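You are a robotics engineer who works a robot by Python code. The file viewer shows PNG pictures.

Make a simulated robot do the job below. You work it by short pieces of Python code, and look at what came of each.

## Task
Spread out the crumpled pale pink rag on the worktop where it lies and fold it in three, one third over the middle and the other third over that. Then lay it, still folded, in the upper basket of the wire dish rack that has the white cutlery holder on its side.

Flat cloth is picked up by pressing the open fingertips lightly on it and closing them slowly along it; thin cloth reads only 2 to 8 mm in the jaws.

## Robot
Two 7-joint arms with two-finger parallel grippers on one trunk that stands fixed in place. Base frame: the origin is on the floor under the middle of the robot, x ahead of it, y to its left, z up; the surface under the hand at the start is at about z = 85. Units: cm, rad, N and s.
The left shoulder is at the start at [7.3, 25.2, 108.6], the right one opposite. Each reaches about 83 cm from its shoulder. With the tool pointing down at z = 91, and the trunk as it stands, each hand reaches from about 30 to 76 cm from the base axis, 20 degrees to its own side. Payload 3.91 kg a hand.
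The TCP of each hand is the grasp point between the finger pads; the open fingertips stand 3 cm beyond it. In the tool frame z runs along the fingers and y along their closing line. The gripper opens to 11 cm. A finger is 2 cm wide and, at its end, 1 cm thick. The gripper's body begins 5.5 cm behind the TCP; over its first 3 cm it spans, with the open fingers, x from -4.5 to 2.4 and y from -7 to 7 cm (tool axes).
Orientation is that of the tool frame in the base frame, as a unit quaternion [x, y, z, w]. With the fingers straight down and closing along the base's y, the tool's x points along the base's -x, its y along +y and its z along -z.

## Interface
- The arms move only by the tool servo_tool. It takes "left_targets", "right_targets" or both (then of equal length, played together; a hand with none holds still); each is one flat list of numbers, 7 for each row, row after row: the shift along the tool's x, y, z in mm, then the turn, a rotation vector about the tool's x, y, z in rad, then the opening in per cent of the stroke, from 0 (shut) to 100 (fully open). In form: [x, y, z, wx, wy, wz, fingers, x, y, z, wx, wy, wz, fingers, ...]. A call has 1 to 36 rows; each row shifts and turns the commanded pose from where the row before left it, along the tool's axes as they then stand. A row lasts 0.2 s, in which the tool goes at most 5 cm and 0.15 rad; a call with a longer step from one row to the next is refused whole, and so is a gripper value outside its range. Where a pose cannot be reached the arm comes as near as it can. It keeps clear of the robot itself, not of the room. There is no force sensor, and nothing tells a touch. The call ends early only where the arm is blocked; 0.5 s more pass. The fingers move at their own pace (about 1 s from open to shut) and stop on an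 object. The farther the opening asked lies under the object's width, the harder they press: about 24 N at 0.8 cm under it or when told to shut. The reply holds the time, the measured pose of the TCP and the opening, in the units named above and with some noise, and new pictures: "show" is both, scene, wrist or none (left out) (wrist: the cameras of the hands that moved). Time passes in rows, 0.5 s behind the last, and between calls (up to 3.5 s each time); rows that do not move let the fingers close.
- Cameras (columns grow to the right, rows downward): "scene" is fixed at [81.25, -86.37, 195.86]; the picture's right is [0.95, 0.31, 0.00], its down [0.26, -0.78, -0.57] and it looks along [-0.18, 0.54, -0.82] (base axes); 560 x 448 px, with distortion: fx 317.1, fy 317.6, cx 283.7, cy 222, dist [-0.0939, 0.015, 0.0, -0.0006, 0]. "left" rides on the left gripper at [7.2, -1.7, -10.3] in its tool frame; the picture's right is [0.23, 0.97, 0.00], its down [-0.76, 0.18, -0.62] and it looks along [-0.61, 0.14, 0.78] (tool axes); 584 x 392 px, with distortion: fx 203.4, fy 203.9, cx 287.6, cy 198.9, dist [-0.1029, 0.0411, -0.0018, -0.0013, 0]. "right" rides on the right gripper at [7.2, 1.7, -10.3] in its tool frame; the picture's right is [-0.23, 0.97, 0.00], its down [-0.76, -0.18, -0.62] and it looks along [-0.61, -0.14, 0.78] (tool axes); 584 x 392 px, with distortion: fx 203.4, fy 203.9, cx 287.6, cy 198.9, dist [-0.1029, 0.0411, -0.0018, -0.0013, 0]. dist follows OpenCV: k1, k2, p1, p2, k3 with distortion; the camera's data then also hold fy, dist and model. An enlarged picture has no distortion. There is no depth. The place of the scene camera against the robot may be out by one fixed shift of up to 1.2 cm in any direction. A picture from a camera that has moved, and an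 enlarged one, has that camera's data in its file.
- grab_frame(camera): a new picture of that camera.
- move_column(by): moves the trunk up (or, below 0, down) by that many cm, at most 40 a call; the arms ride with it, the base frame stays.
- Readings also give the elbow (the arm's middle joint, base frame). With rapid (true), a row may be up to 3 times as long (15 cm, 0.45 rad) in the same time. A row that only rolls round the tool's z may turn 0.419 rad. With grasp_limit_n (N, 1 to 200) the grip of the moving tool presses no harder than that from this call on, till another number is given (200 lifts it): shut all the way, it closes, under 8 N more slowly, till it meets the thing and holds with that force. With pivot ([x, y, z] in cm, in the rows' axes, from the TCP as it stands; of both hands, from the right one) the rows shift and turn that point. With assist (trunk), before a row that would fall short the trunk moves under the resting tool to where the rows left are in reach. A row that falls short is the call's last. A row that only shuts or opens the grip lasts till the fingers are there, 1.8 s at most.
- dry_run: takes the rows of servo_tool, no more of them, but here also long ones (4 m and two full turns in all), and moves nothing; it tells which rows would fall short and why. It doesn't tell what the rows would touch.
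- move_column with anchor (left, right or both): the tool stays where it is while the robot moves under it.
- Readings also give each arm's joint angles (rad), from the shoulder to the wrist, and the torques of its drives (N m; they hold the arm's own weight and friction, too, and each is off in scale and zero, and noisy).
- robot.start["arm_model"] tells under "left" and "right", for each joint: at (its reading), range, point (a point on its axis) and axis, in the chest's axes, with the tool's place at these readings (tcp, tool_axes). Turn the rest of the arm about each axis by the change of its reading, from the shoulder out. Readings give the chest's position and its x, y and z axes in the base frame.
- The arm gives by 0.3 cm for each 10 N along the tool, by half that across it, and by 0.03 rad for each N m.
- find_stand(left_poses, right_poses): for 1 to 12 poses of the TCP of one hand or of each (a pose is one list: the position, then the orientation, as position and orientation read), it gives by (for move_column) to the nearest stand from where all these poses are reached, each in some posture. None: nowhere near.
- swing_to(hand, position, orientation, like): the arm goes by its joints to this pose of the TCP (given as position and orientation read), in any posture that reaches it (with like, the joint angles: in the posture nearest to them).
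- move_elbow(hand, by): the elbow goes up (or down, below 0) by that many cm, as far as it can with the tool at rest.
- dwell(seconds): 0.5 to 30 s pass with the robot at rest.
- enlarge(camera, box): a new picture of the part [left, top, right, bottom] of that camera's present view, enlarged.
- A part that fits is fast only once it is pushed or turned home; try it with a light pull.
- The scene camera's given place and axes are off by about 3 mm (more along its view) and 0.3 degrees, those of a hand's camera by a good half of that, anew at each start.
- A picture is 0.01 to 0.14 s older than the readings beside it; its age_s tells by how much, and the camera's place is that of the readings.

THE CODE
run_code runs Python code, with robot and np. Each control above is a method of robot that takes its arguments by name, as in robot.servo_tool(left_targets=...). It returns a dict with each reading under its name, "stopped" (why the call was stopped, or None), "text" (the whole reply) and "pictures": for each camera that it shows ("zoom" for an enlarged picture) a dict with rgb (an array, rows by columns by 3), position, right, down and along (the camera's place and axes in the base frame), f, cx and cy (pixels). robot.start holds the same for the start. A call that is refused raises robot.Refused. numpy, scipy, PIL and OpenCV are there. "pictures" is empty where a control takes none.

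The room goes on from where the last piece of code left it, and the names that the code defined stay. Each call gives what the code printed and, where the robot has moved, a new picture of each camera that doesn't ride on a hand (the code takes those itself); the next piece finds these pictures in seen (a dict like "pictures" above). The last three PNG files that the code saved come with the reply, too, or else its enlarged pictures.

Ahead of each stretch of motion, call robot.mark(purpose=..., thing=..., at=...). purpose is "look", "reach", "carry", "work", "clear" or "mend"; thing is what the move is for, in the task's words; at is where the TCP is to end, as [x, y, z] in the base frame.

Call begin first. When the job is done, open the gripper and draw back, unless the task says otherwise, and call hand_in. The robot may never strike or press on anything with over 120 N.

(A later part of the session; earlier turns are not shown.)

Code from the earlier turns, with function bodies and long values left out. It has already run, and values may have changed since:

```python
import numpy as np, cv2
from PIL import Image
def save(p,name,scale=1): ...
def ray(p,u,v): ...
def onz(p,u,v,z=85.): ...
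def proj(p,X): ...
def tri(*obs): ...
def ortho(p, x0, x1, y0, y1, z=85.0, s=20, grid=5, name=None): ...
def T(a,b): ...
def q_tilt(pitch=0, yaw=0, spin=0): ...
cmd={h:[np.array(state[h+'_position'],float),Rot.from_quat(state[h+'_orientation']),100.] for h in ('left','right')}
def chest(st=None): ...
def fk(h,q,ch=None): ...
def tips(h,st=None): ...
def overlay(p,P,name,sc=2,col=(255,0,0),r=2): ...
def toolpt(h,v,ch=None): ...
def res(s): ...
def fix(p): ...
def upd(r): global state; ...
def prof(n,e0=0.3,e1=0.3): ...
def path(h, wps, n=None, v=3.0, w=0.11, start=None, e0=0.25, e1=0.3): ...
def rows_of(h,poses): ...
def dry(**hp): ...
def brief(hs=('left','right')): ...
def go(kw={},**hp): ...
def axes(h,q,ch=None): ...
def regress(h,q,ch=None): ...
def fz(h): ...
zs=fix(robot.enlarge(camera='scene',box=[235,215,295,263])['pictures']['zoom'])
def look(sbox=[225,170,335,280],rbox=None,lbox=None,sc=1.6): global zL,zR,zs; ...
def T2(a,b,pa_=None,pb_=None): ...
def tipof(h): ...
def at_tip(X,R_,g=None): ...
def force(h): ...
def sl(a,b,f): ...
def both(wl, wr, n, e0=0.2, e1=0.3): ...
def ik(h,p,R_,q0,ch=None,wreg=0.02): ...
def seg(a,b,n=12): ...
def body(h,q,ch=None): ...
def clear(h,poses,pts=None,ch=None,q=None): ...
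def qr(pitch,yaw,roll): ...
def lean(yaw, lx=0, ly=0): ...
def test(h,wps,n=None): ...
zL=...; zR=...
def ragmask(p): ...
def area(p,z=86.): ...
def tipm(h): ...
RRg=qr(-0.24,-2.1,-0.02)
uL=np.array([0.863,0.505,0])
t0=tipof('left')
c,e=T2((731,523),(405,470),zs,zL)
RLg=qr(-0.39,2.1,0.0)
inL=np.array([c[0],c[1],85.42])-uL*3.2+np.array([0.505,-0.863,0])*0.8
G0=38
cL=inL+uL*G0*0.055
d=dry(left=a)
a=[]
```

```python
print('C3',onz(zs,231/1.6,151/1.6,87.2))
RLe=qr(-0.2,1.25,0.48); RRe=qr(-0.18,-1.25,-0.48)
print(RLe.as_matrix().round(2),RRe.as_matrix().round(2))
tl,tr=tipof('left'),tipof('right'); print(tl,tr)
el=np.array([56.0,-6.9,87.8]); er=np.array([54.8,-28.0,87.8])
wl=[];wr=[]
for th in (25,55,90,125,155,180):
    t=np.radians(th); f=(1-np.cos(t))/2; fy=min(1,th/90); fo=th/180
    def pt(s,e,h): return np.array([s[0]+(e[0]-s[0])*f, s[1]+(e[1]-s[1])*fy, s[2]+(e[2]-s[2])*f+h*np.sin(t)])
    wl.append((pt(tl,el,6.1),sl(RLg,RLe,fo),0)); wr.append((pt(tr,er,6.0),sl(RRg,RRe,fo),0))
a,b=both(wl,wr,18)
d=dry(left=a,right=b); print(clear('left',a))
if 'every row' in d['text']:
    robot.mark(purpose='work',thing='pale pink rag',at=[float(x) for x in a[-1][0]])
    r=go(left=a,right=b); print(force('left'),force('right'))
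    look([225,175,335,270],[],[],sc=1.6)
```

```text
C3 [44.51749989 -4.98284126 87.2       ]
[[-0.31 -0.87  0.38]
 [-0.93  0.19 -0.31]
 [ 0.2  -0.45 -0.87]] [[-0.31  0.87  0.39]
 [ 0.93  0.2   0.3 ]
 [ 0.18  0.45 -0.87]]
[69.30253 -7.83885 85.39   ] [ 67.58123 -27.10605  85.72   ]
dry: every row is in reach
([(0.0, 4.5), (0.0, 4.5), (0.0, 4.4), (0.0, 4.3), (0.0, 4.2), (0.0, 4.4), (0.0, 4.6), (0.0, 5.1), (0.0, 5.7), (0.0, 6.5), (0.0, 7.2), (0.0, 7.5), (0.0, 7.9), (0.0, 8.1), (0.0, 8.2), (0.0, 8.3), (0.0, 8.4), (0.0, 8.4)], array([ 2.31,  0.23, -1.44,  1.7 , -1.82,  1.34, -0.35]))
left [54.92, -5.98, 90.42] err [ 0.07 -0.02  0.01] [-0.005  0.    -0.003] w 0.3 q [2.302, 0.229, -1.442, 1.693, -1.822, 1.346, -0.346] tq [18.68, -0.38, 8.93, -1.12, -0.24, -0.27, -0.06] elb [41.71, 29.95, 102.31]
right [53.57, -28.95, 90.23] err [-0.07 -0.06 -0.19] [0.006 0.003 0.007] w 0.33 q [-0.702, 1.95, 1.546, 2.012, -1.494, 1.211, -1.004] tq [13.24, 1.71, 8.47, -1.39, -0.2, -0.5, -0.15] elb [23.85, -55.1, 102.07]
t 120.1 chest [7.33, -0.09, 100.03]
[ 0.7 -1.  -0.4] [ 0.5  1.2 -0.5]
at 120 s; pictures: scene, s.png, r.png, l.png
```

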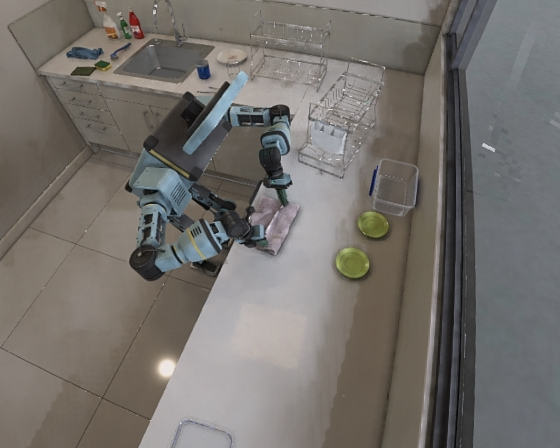

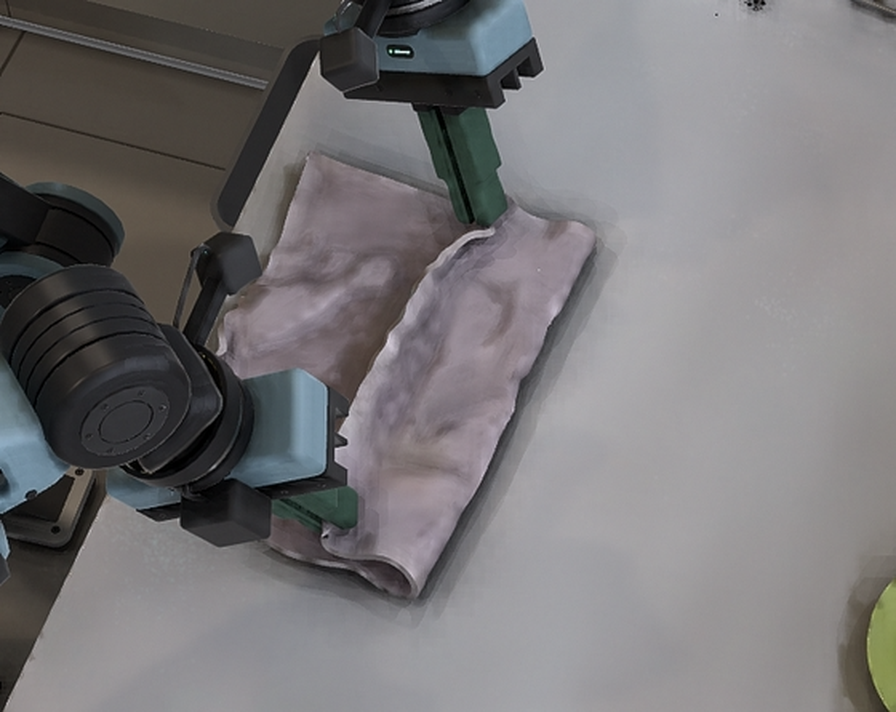

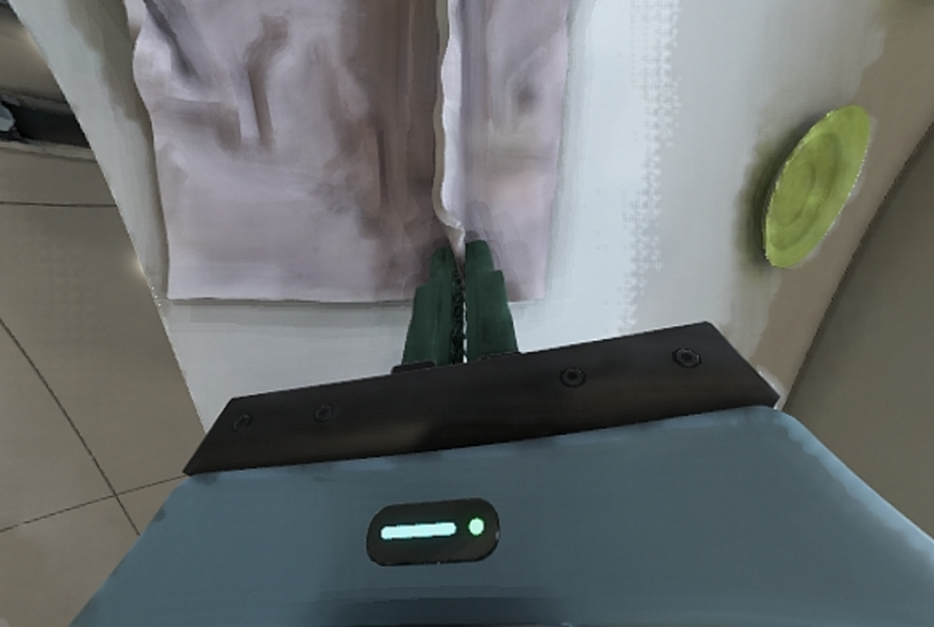

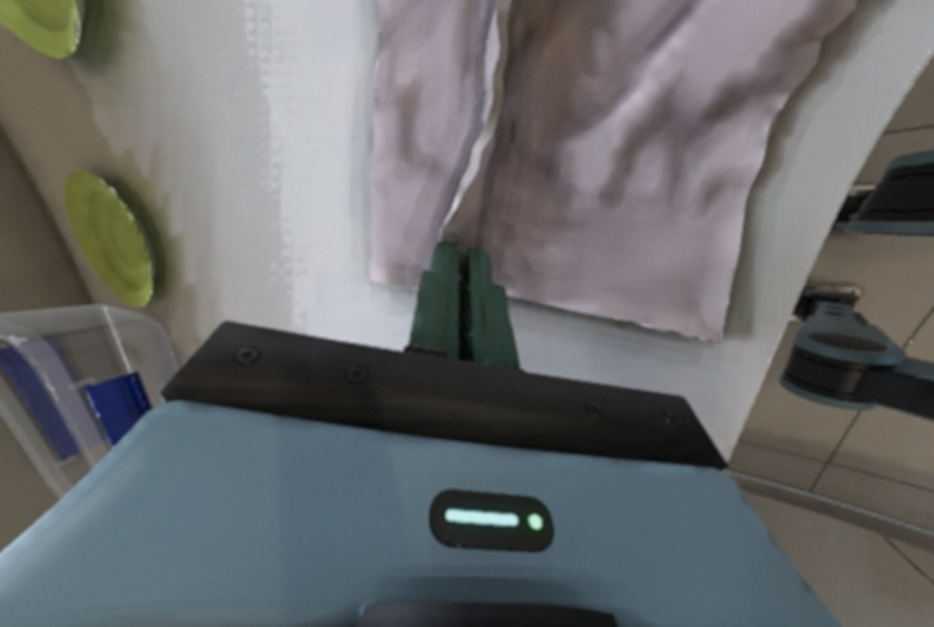

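```python
k=1.6
print('C3',T2((311,152),(722,338),zs,zL))
print('fold L',T2((596,238),(372,280),zs,zL),'fold R',T2((417,592),(546,296),zs,zR))
print('C4',onz(zR,168/k,298/k,86.8))
print('edge',T2((440,255),(487,130),zs,zL))
ims=[ortho(p_,38,68,-34,0,z=86.5,s=17) for p_ in (zs,zL,zR)]
W=Image.new('RGB',(510*3,578));[W.paste(m,(510*i,0)) for i,m in enumerate(ims)];W.save('o.png')
```

```text
C3 (array([44.91, -5.22, 87.51]), array([0.02, 0.02]))
fold L (array([62.32, -5.11, 86.11]), array([0.02, 0.02])) fold R (array([ 60.16, -30.65,  86.98]), array([0.14, 0.14]))
C4 [ 43.08595702 -28.25480816  86.8       ]
edge (array([ 54.64, -11.92,  89.7 ]), array([0.47, 0.47]))
at 120 s; pictures: o.png
```

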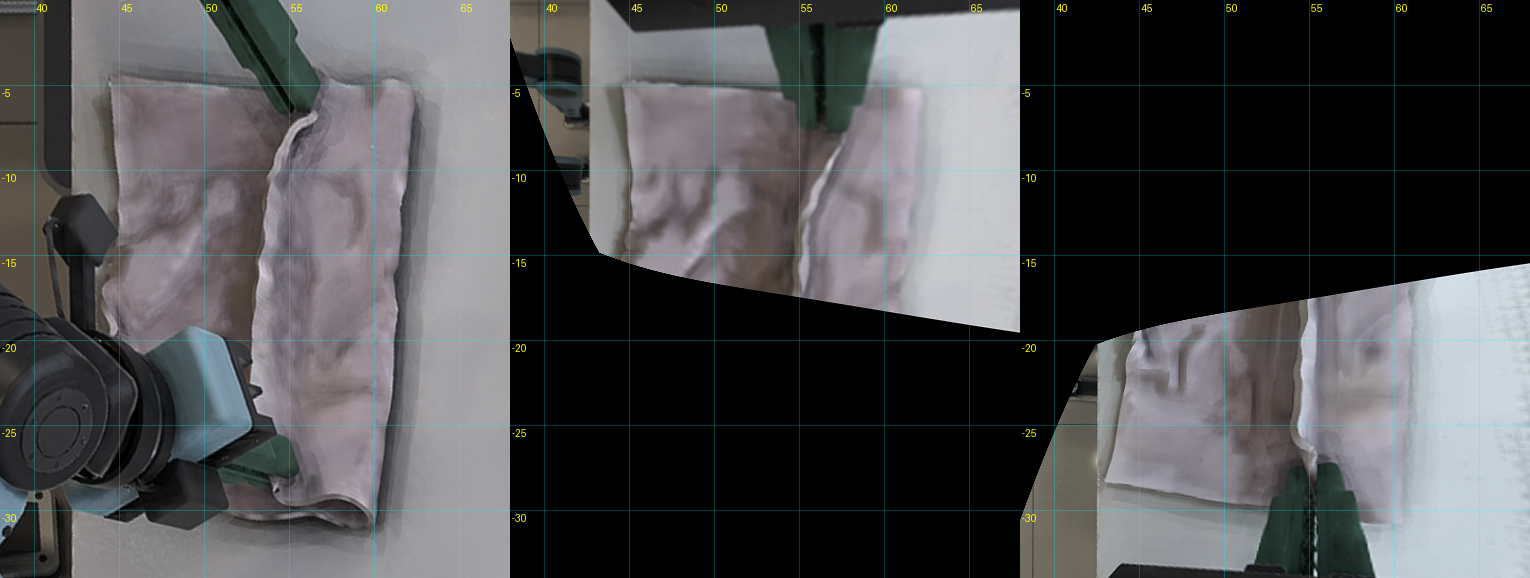

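```python
tl=np.array([56.3,-7.0,86.9]); tr=np.array([54.7,-28.0,87.0])
a,b=both([(tl,RLe,0)],[(tr,RRe,0)],3)
tl4=tl+RLe.apply([0,-0.8,0]); tr4=tr+RRe.apply([0,0.8,0])
a+=[at_tip((tl+tl4)/2,RLe,9),at_tip(tl4,RLe,18),at_tip(tl4+[0,0,0.05],RLe,20)]
b+=[at_tip((tr+tr4)/2,RRe,9),at_tip(tr4,RRe,18),at_tip(tr4+[0,0,0.05],RRe,20)]
sv={h:list(cmd[h]) for h in cmd}
cmd['left']=list(a[-1]);cmd['right']=list(b[-1])
RLh=qr(-0.05,1.15,0.35); RRh=qr(-0.05,-1.15,-0.35)
a2,b2=both([(tl4-RLe.apply([0,0,4.2])+[-0.8,0,0],RLe,24),([44.6,-5.2,92.5],RLh,40)],[(tr4-RRe.apply([0,0,4.2])+[-0.8,0,0],RRe,24),([43.0,-28.5,92.5],RRh,40)],9)
cmd.update(sv)
d=dry(left=a+a2,right=b+b2)
if 'every row' in d['text']:
    robot.mark(purpose='work',thing='pale pink rag',at=[float(x) for x in a[2][0]])
    r=go(left=a,right=b)
    robot.mark(purpose='reach',thing='pale pink rag',at=[float(x) for x in a2[-1][0]])
    r=go(left=a2,right=b2)
    look([225,180,325,270],[170,0,470,220],[120,0,420,220],sc=1.8)
```

```text
dry: every row is in reach
left [55.9, -6.12, 89.97] err [0.05 0.1  0.05] [-0.004  0.     0.005] w 2.24 q [2.292, 0.22, -1.447, 1.656, -1.827, 1.332, -0.38] tq [18.26, -0.2, 9.58, -0.8, -0.25, -0.56, -0.06] elb [41.74, 29.57, 102.17]
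right [54.31, -28.93, 89.94] err [ 0.08 -0.2  -0.09] [0.005 0.002 0.01 ] w 2.17 q [-0.703, 1.963, 1.534, 1.993, -1.497, 1.199, -1.007] tq [14.52, 2.62, 8.79, -1.12, -0.07, -0.47, -0.04] elb [24.28, -54.99, 102.06]
t 121.3 chest [7.35, -0.07, 100.03]
left [43.68, -4.58, 95.31] err [-0.04  0.07 -0.  ] [ 0.    -0.002  0.002] w 4.32 q [2.443, 0.202, -1.358, 1.916, -1.59, 1.599, -0.255] tq [15.35, 0.08, 8.31, -2.46, -0.26, -0.21, -0.08] elb [41.08, 29.25, 107.29]
right [42.15, -29.11, 95.29] err [ 0.03 -0.06 -0.02] [0.004 0.004 0.006] w 4.34 q [-0.501, 1.833, 1.616, 2.292, -1.325, 1.525, -0.955] tq [10.57, 4.74, 6.63, -2.77, -0.13, -0.27, -0.06] elb [19.5, -56.62, 104.07]
t 123.7 chest [7.34, 0.02, 100.07]
at 124 s; pictures: scene, s.png, r.png, l.png
```

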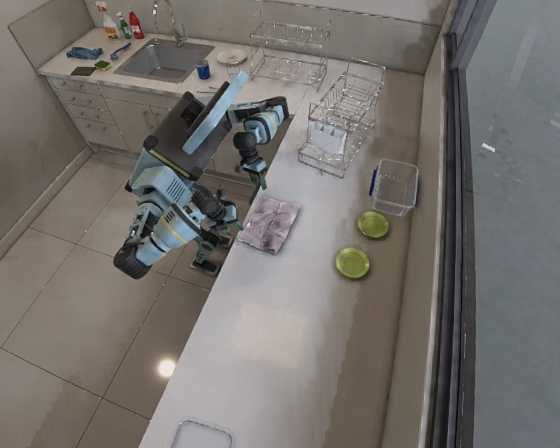

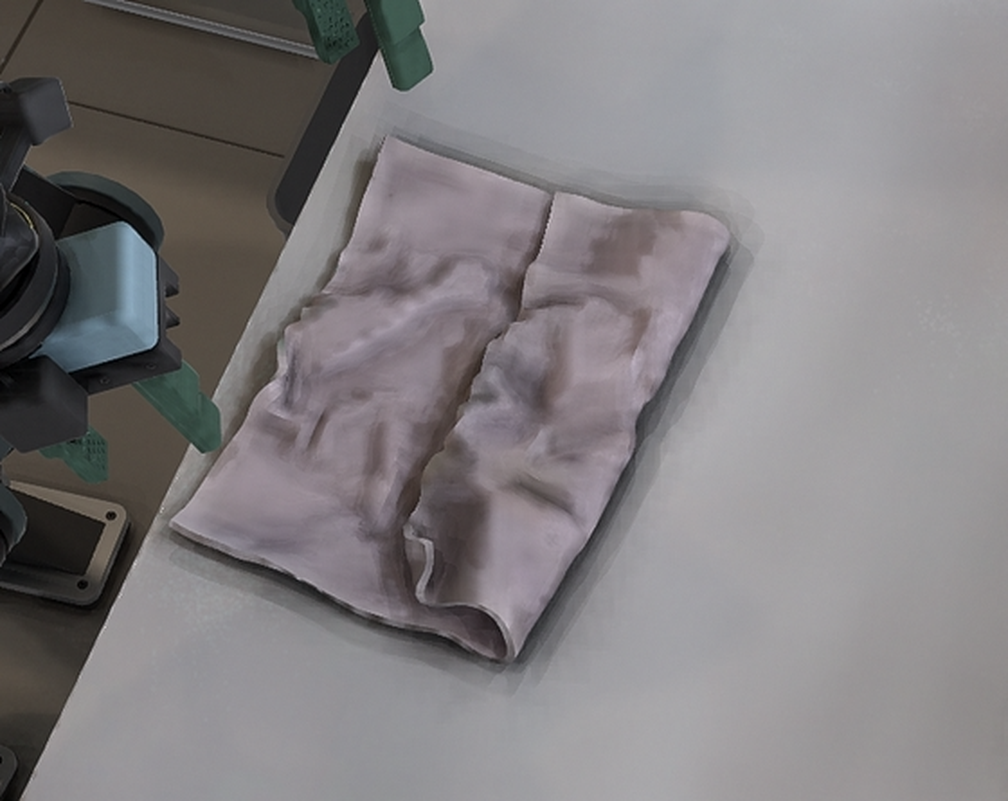

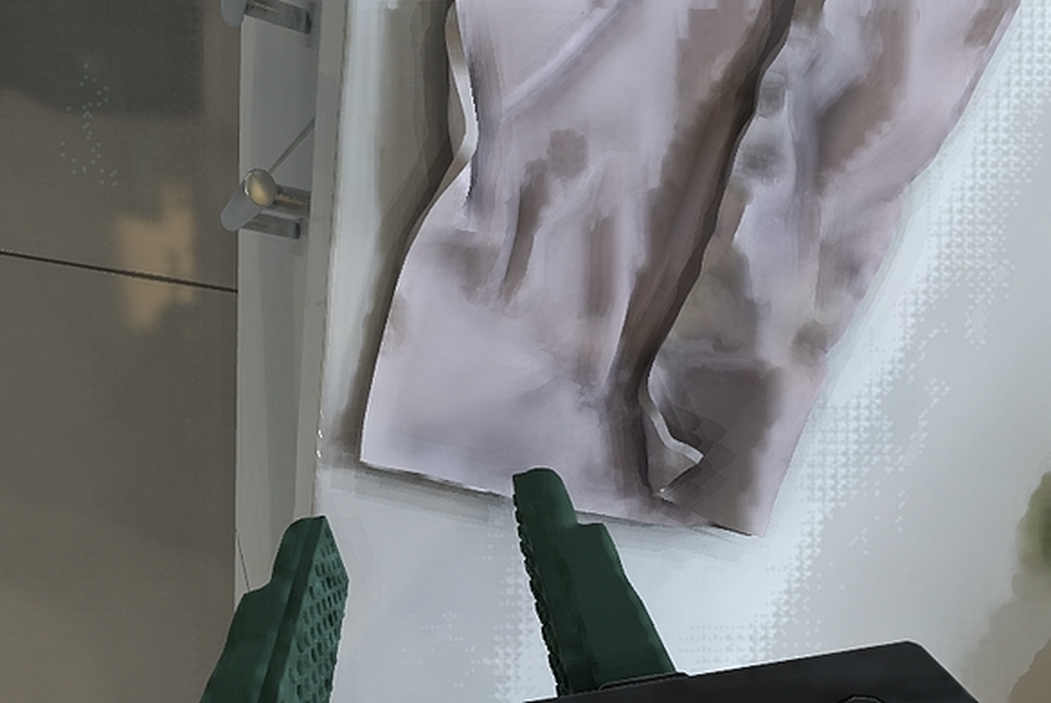

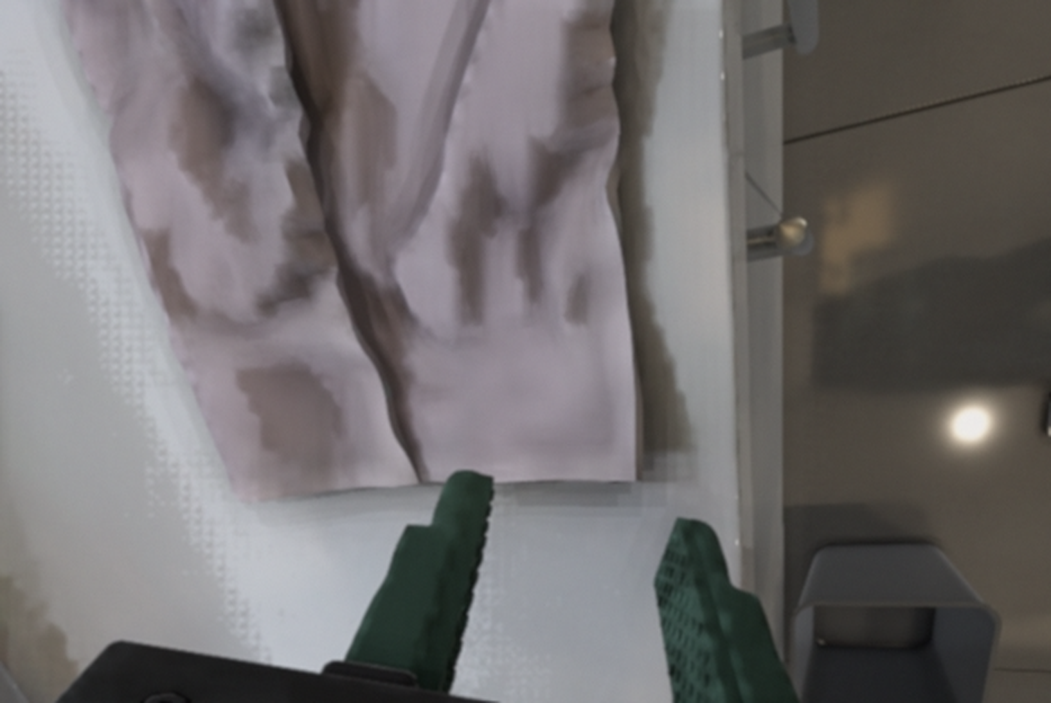

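```python
k=1.8
print('C3',T2((388,136),(636,480),zs,zL))
print('C2',T2((554,193),(420,482),zs,zL))
print('C4',T2((170,523),(362,460),zs,zR))
print('C1',T2((418,597),(658,495),zs,zR),T2((428,540),(700,460),zs,zR),T2((405,530),(645,385),zs,zR))
print('foldR',T2((514,645),(765,535),zs,zR),'foldL',T2((728,228),(240,498),zs,zL))
ortho(zs,38,68,-34,0,z=86.3,s=26,name='o.png')
```

```text
C3 (array([44.78, -4.89, 87.01]), array([0.09, 0.09]))
C2 (array([53.52, -5.14, 86.13]), array([0.09, 0.09]))
C4 (array([ 43.05, -28.44,  86.28]), array([0.15, 0.15]))
C1 (array([ 55.08, -28.82,  86.63]), array([0.1, 0.1])) (array([ 54.9 , -26.97,  88.38]), array([0., 0.])) (array([ 53.26, -25.19,  86.03]), array([0.3, 0.3]))
foldR (array([ 60.19, -30.1 ,  87.59]), array([0.31, 0.31])) foldL (array([62.37, -5.1 , 86.68]), array([0.17, 0.17]))
at 124 s; pictures: o.png
```

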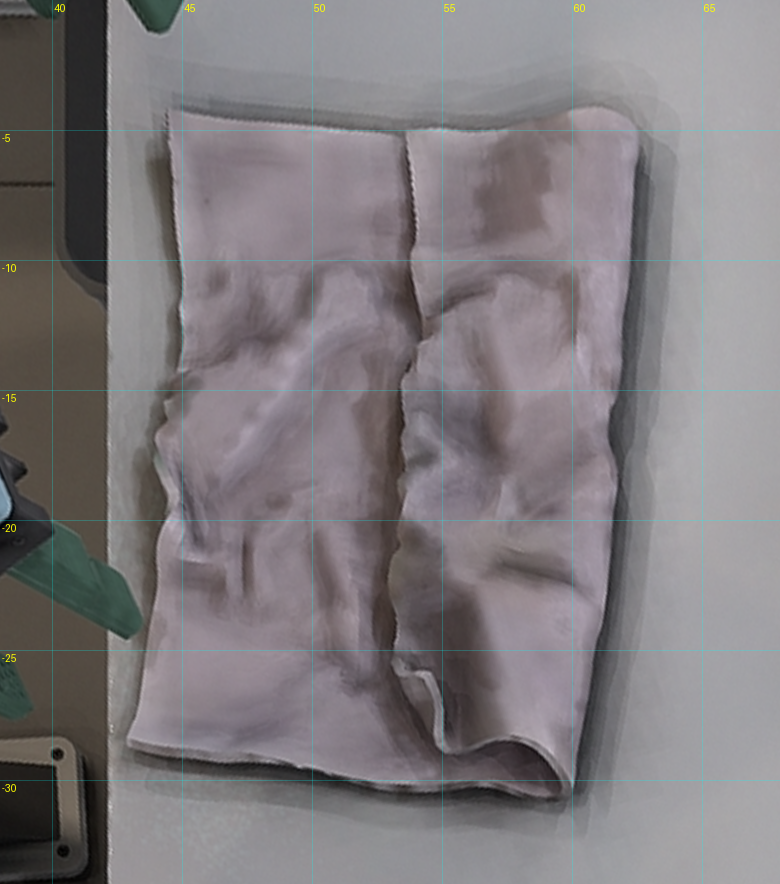

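```python
RLi=qr(0.0,1.1,0.5); RRi=qr(0.0,-1.1,-0.5)
vL=np.array([0.891,-0.454,0]); vR=np.array([0.891,0.454,0])
oL=np.array([44.78,-4.89,85.45])+np.array([-0.454,-0.891,0])*0.45
oR=np.array([43.05,-28.44,85.52])+np.array([-0.454,0.891,0])*0.45
def scoopL(s,g,dz=0): return at_tip(oL+vL*s+[0,0,dz]-RLi.apply([0,max(g,2)*0.055,0]),RLi,g)
def scoopR(s,g,dz=0): return at_tip(oR+vR*s+[0,0,dz]+RRi.apply([0,max(g,2)*0.055,0]),RRi,g)
tp=lambda w:(w[0]+w[1].apply([0,0,3]),w[1],w[2])
a,b=both([tp(scoopL(-1.6,36,2.8)),tp(scoopL(-0.6,34,0.05))],[tp(scoopR(-1.8,36,2.8)),tp(scoopR(-0.8,34,0.05))],7,e1=0.3)
for s_,g in [(0.1,31),(0.8,27),(1.4,21),(1.8,14),(2.0,7),(2.1,0)]:
    a.append(scoopL(s_,g)); b.append(scoopR(s_-0.1,g))
print(tp(a[-1])[0],tp(b[-1])[0])
d=dry(left=a,right=b)
if 'every row' in d['text']:
    robot.mark(purpose='reach',thing='pale pink rag',at=[float(x) for x in a[-1][0]])
    r=go(left=a,right=b); print(force('left'),force('right'))
    look([225,180,325,270],[200,70,400,210],[200,70,400,210],sc=1.6)
```

```text
[46.53283188 -6.28813749 85.50273681] [ 44.71373188 -27.08726251  85.57273681]
dry: every row is in reach
left [45.31, -5.72, 88.15] err [ 0.06 -0.08  0.01] [-0.001  0.002  0.   ] w 0.23 q [2.365, 0.204, -1.52, 2.012, -1.883, 1.468, -0.204] tq [15.55, -0.86, 8.2, -1.43, -0.3, -0.31, -0.06] elb [41.8, 29.03, 103.94]
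right [43.4, -27.85, 88.14] err [-0.03 -0.11 -0.07] [0.003 0.001 0.003] w 0.21 q [-0.679, 1.766, 1.543, 2.436, -1.653, 1.267, -0.937] tq [9.4, 2.09, 6.86, -1.3, -0.26, -0.33, -0.07] elb [18.44, -57.07, 101.01]
t 126.6 chest [7.48, 0.06, 99.89]
[0.7 0.9 1.2] [ 1.4  1.  -0.7]
at 127 s; pictures: scene, s.png, r.png, l.png
```

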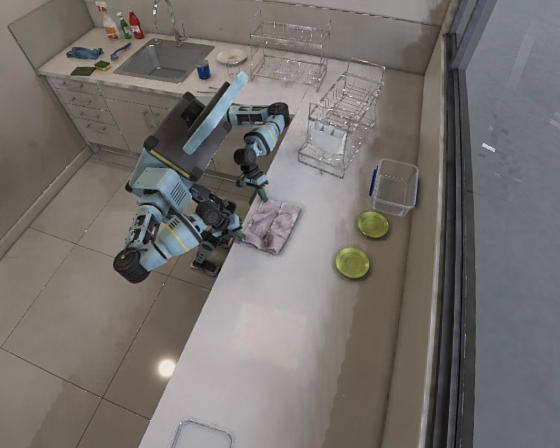

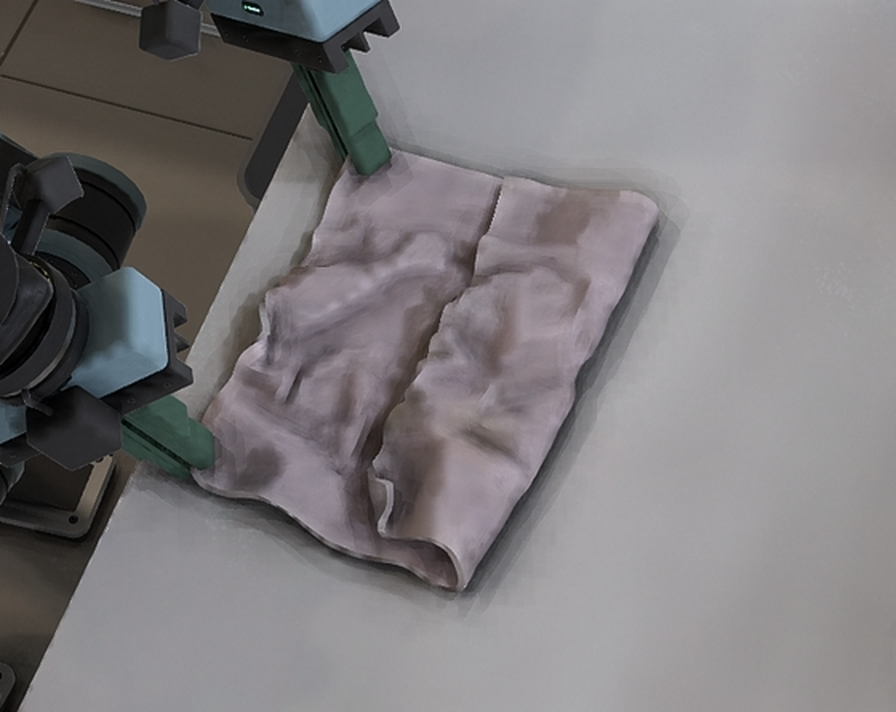

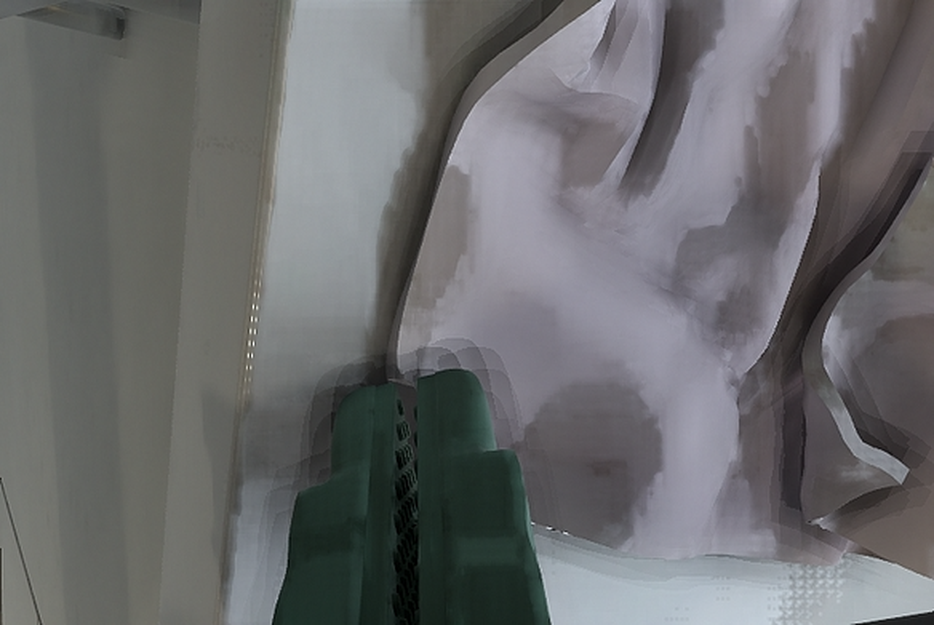

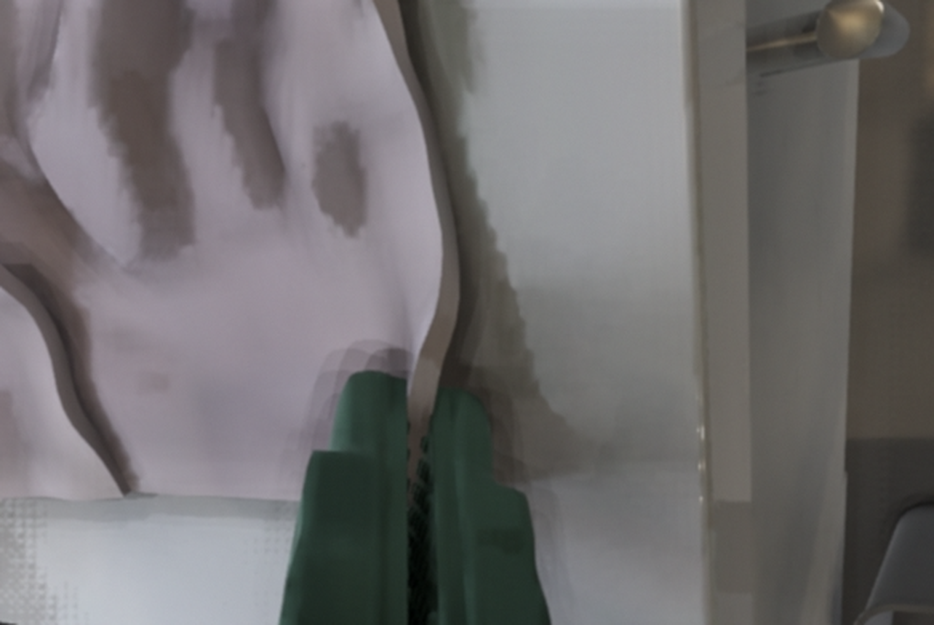

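```python
print(onz(zs,657/1.6,203/1.6,86.7),onz(zs,466/1.6,578/1.6,87),onz(zs,505/1.6,178/1.6,86.1))
RLj=lean(1.9,-0.15,-0.3); RRj=lean(-1.9,-0.25,0.15)
tl,tr=tipof('left'),tipof('right')
el=np.array([60.6,-6.4,88.8]); er=np.array([59.3,-28.7,89.0])
wl=[];wr=[]
for th in (25,55,90,125,155,180):
    t=np.radians(th); f=(1-np.cos(t))/2; fy=min(1,th/125); fo=th/180
    def pt(s,e,h): return np.array([s[0]+(e[0]-s[0])*f, s[1]+(e[1]-s[1])*fy, s[2]+(e[2]-s[2])*f+h*np.sin(t)])
    wl.append((pt(tl,el,5.9),sl(RLi,RLj,fo),0)); wr.append((pt(tr,er,6.1),sl(RRi,RRj,fo),0))
a,b=both(wl,wr,18)
d=dry(left=a,right=b); print(clear('left',a))
if 'every row' in d['text']:
    robot.mark(purpose='work',thing='pale pink rag',at=[float(x) for x in a[-1][0]])
    r=go(left=a,right=b); print(force('left'),force('right'))
    look([225,175,335,270],[],[],sc=1.6)
```

```text
[62.92550218 -4.77755013 86.7       ] [ 60.45417445 -30.21454293  87.        ] [54.33925311 -5.22637341 86.1       ]
dry: every row is in reach
([(0.0, 10.8), (0.0, 10.8), (0.0, 10.6), (0.0, 10.5), (0.0, 10.1), (0.0, 9.6), (0.0, 9.0), (0.0, 8.5), (0.0, 7.9), (0.0, 7.2), (0.0, 6.2), (0.0, 5.5), (0.0, 4.8), (0.0, 4.4), (0.0, 4.1), (0.0, 3.9), (0.0, 3.7), (0.0, 3.7)], array([ 2.3 , -0.05, -1.32,  0.81, -1.36,  1.67, -0.33]))
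left [61.13, -5.6, 91.82] err [ 0.09 -0.08  0.19] [0.001 0.002 0.01 ] w 0.22 q [2.306, -0.049, -1.321, 0.805, -1.36, 1.674, -0.34] tq [20.86, -0.3, 6.36, 0.64, 0.23, -0.3, -0.11] elb [41.79, 20.6, 102.65]
right [60.0, -29.27, 91.74] err [-0.04 -0.13 -0.13] [ 0.001  0.001 -0.001] w 0.22 q [-0.667, 2.48, 1.447, 1.14, -1.141, 1.845, -0.717] tq [20.88, 1.25, 7.47, -0.88, 0.19, 0.07, -0.05] elb [36.32, -43.4, 105.92]
t 130.5 chest [7.48, 0.03, 99.81]
[-0.6  0.4  0.3] [-0.9  0.2 -1.1]
at 131 s; pictures: scene, s.png, r.png, l.png
```

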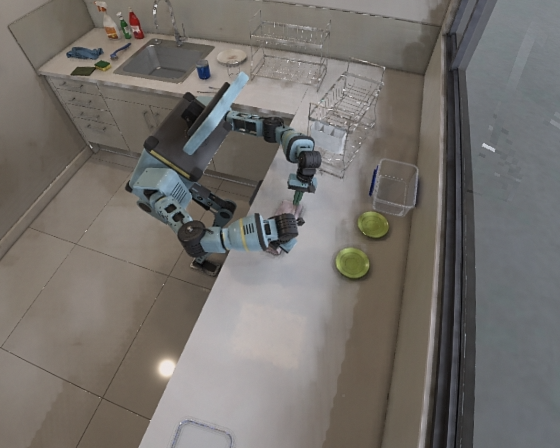

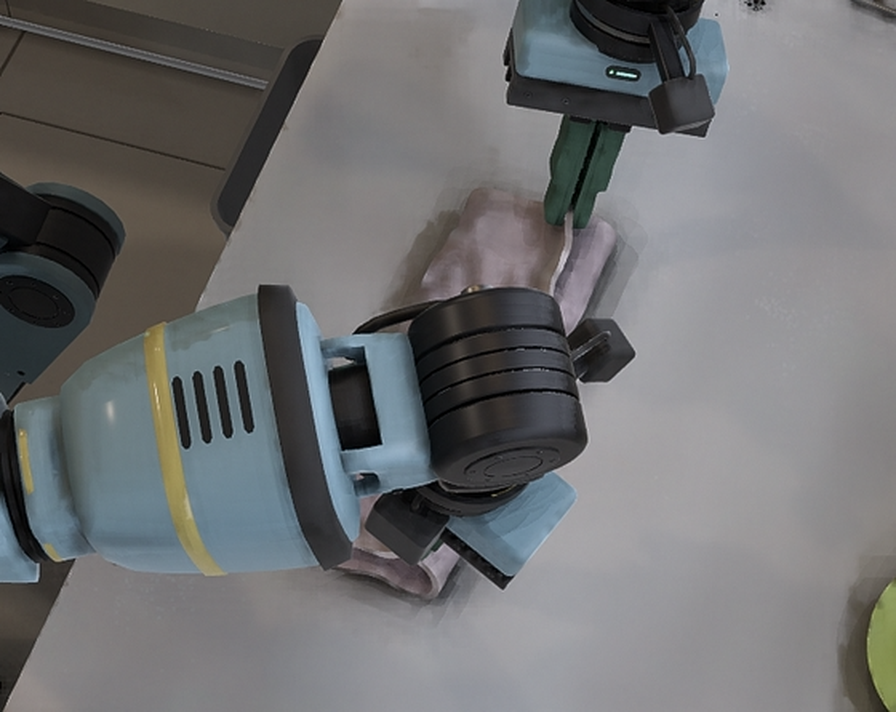

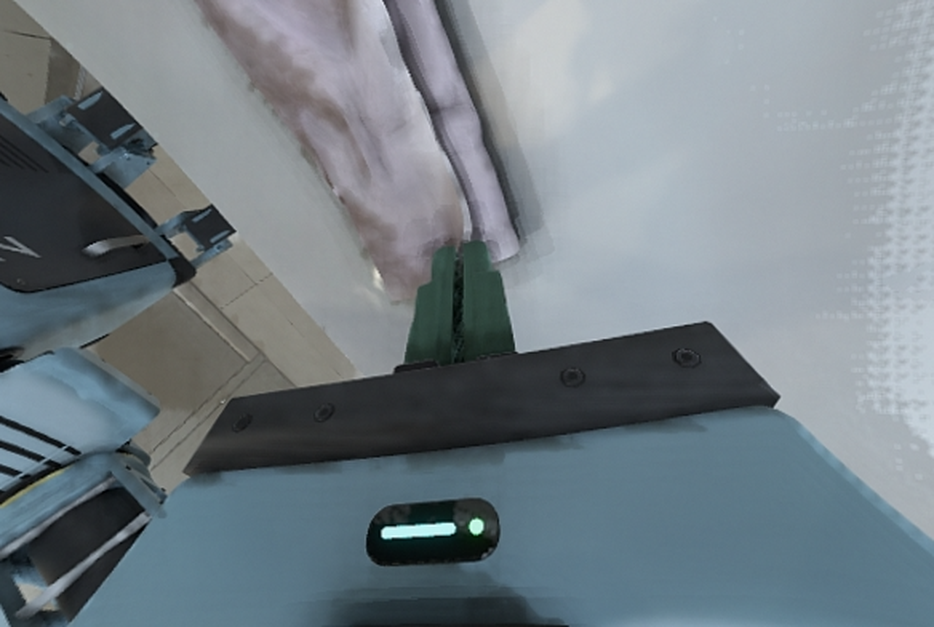

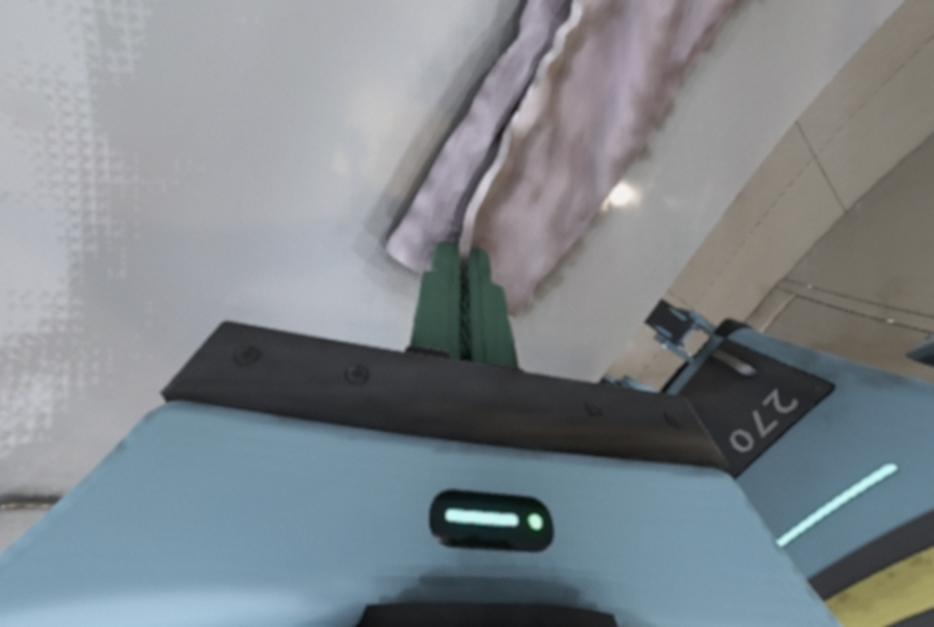

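```python
ims=[ortho(p_,46,70,-34,0,z=86.6,s=20) for p_ in (zs,zL,zR)]
W=Image.new('RGB',(480*3,680));[W.paste(m,(480*i,0)) for i,m in enumerate(ims)];W.save('o.png')
```

```text
at 131 s; pictures: o.png
```

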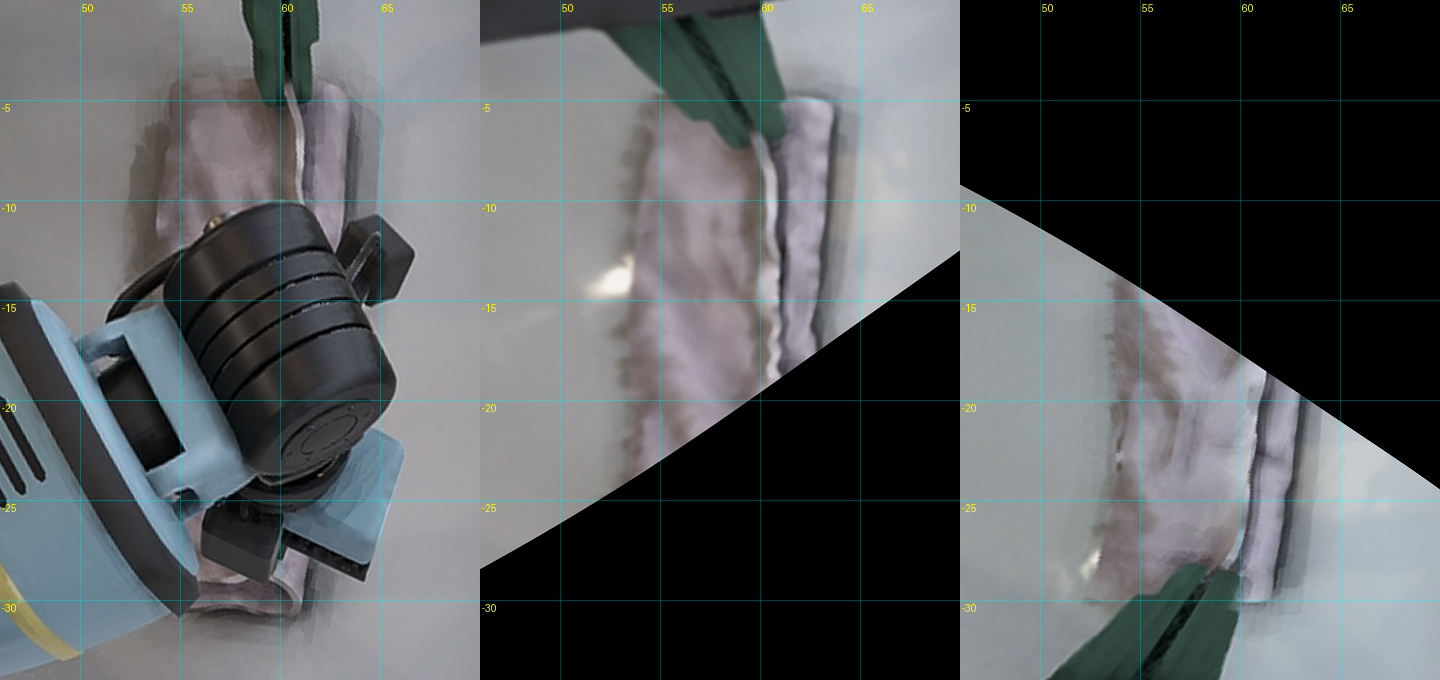

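```python
tl=np.array([60.9,-6.3,87.9]); tr=np.array([59.7,-28.8,88.4])
a,b=both([(tl,RLj,0)],[(tr,RRj,0)],3)
tl4=tl+RLj.apply([0,-0.8,0]); tr4=tr+RRj.apply([0,0.8,0])
a+=[at_tip((tl+tl4)/2,RLj,9),at_tip(tl4,RLj,18),at_tip(tl4+[0.1,0,0.2],RLj,22)]
b+=[at_tip((tr+tr4)/2,RRj,9),at_tip(tr4,RRj,18),at_tip(tr4+[0.1,0,0.2],RRj,22)]
sv={h:list(cmd[h]) for h in cmd}
cmd['left']=list(a[-1]);cmd['right']=list(b[-1])
RLk=lean(1.6,0.0,-0.3); RRk=lean(-1.6,0.0,0.3)
a2,b2=both([(tl4+[0,0.5,2.6],RLj,35),([59,-6.5,92.5],RLk,62)],[(tr4+[0,-0.3,2.6],RRj,35),([57.3,-28.8,92.5],RRk,62)],6)
cmd.update(sv)
d=dry(left=a+a2,right=b+b2)
if 'every row' in d['text']:
    robot.mark(purpose='work',thing='pale pink rag',at=[float(x) for x in a[2][0]])
    r=go(left=a+a2,right=b+b2)
    look([240,180,330,270],[150,0,450,220],[140,0,440,220],sc=1.7)
```

```text
dry: every row is in reach
left [59.09, -5.57, 95.53] err [0.09 0.04 0.16] [ 0.     0.005 -0.002] w 6.8 q [2.353, 0.051, -1.304, 1.086, -1.419, 1.614, -0.461] tq [20.02, -0.13, 7.53, -0.33, 0.28, -0.37, -0.02] elb [41.96, 24.01, 104.23]
right [57.24, -29.82, 95.26] err [-0.06 -0.13 -0.11] [ 0.     0.002 -0.001] w 6.76 q [-0.602, 2.238, 1.52, 1.473, -1.134, 1.627, -0.918] tq [17.3, 3.39, 8.47, -1.65, 0.29, -0.11, -0.06] elb [30.87, -49.37, 106.0]
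t 133.5 chest [7.47, 0.02, 99.81]
at 133 s; pictures: scene, s.png, r.png, l.png
```

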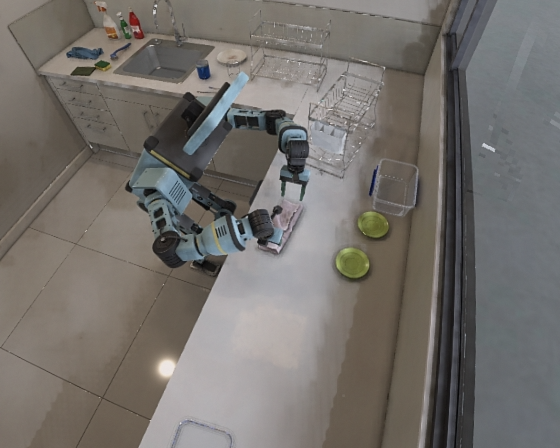

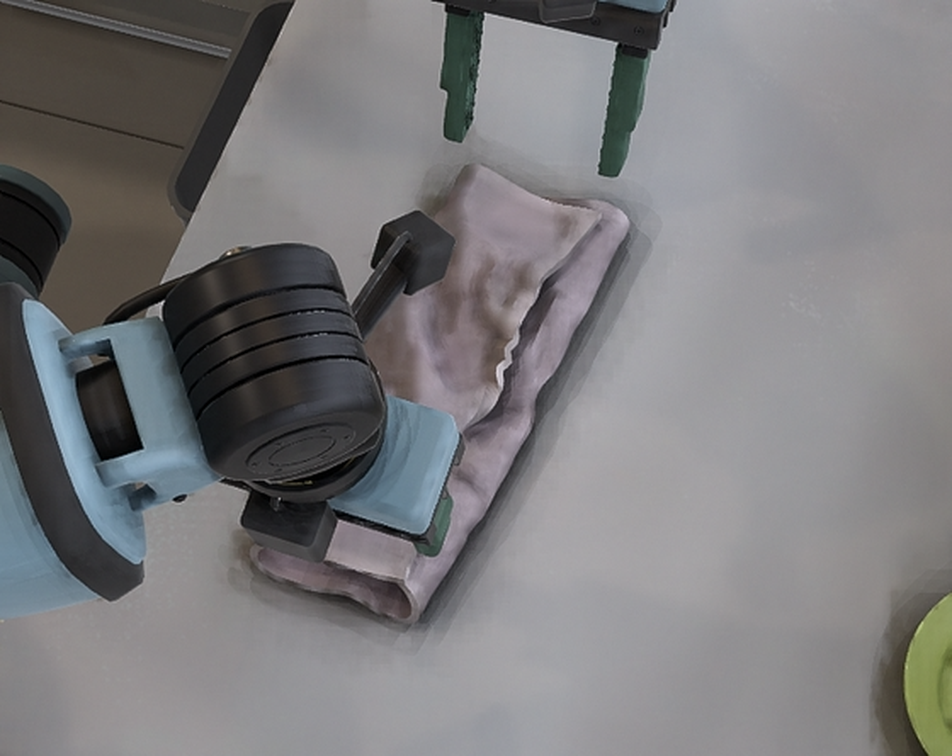

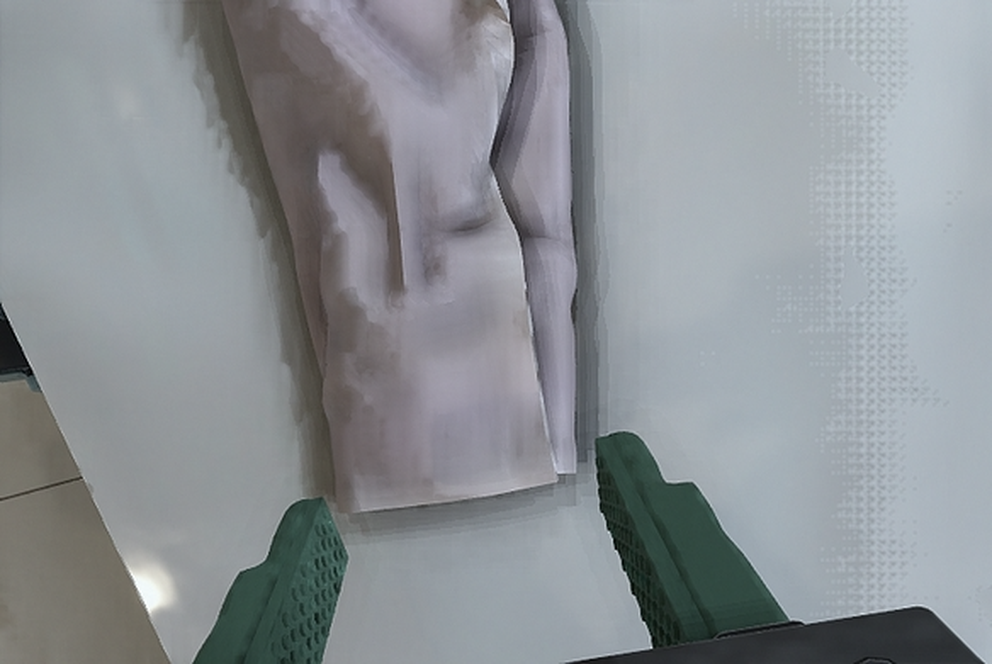

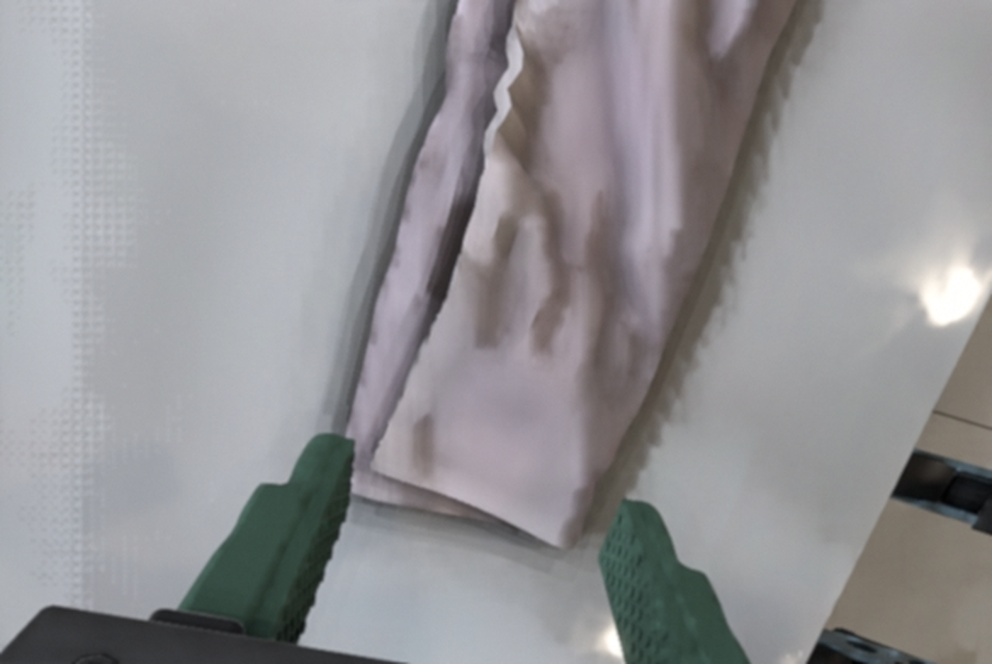

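```python
k=1.7
print('top corner L',T2((600,212),(372,470),zs,zL))
print('near loop L',T2((475,164),(562,548),zs,zL))
print('top corner R',T2((406,582),(556,482),zs,zR))
print('near loop R',T2((252,552),(336,513),zs,zR))
print('edge mid',T2((505,362),(503,110),zs,zL))
ims=[ortho(p_,46,70,-34,0,z=86.8,s=20,grid=2) for p_ in (zs,zL,zR)]
W=Image.new('RGB',(480*3,680));[W.paste(m,(480*i,0)) for i,m in enumerate(ims)];W.save('o.png')
```

```text
top corner L (array([62.37, -5.91, 88.16]), array([0.08, 0.08]))
near loop L (array([55.45, -4.81, 88.12]), array([0., 0.]))
top corner R (array([ 60.11, -29.63,  88.83]), array([0.05, 0.05]))
near loop R (array([ 52.29, -29.27,  86.81]), array([0.05, 0.05]))
edge mid (array([ 60.6 , -16.14,  88.16]), array([0., 0.]))
at 133 s; pictures: o.png
```

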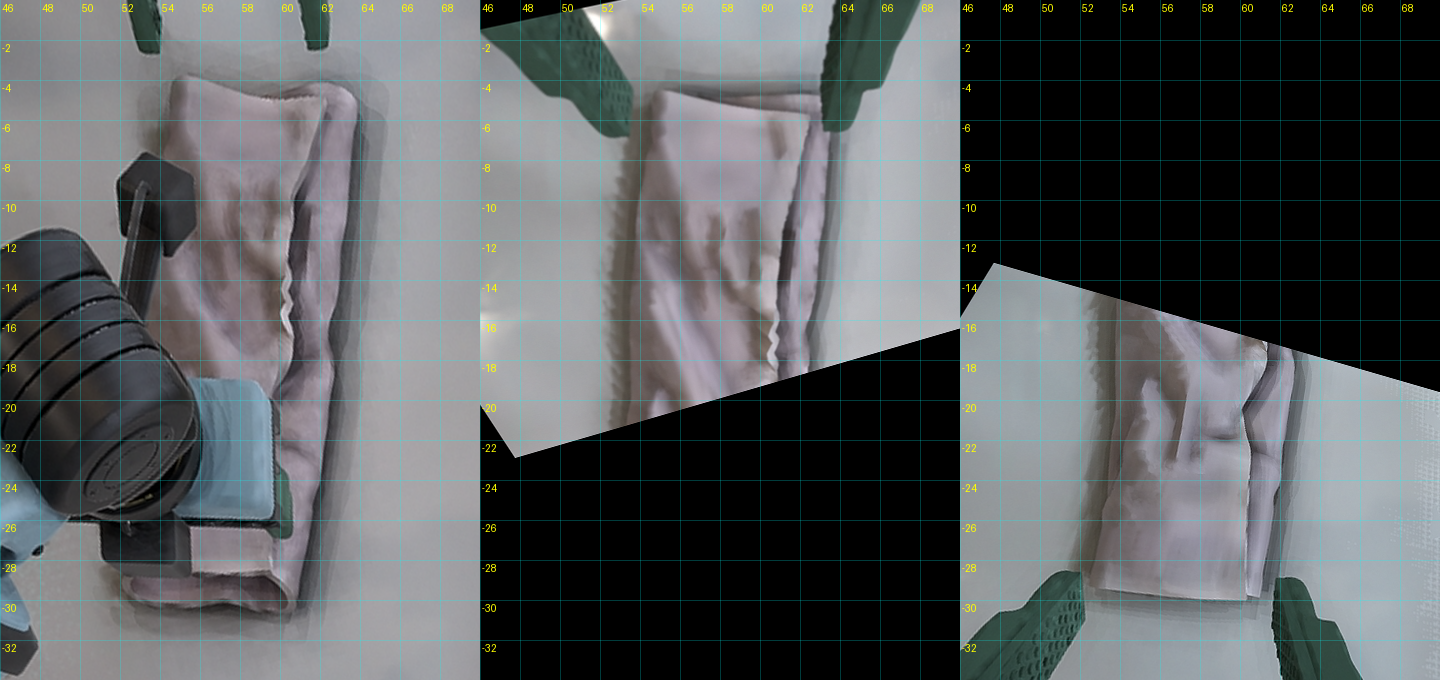

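```python
RLp=lean(1.48,0.0,-0.2); RRp=lean(-1.66,0.0,0.2)
pl1=np.array([58.8,-7.8,85.78]); pr1=np.array([57.2,-26.7,85.95])
a,b=both([(pl1+[0,0,4],RLp,59),(pl1,RLp,59)],[(pr1+[0,0,4],RRp,55),(pr1,RRp,55)],8,e1=0.5)
d=dry(left=a,right=b)
if 'every row' in d['text']:
    robot.mark(purpose='work',thing='pale pink rag',at=[float(x) for x in a[-1][0]])
    r=go(left=a,right=b); print(force('left'),force('right'))
    look([240,180,330,270],[150,0,450,220],[140,0,440,220],sc=1.7)
```

```text
dry: every row is in reach
left [58.87, -7.17, 88.76] err [0.07 0.03 0.04] [-0.002 -0.003  0.003] w 6.52 q [2.278, -0.012, -1.398, 1.072, -1.497, 1.581, -0.567] tq [19.65, -0.44, 7.01, -0.5, 0.11, -0.08, -0.07] elb [42.27, 21.81, 101.69]
right [57.05, -27.44, 88.73] err [-0.15 -0.14 -0.16] [ 0.004  0.003 -0.003] w 5.99 q [-0.681, 2.269, 1.456, 1.581, -1.248, 1.52, -0.775] tq [17.72, 1.32, 8.25, -0.92, -0.03, -0.21, -0.03] elb [32.02, -48.62, 104.65]
t 135.3 chest [7.41, 0.01, 99.88]
[-0.2 -0.5  0.8] [-0.4  0.5  0.1]
at 135 s; pictures: scene, s.png, r.png, l.png
```

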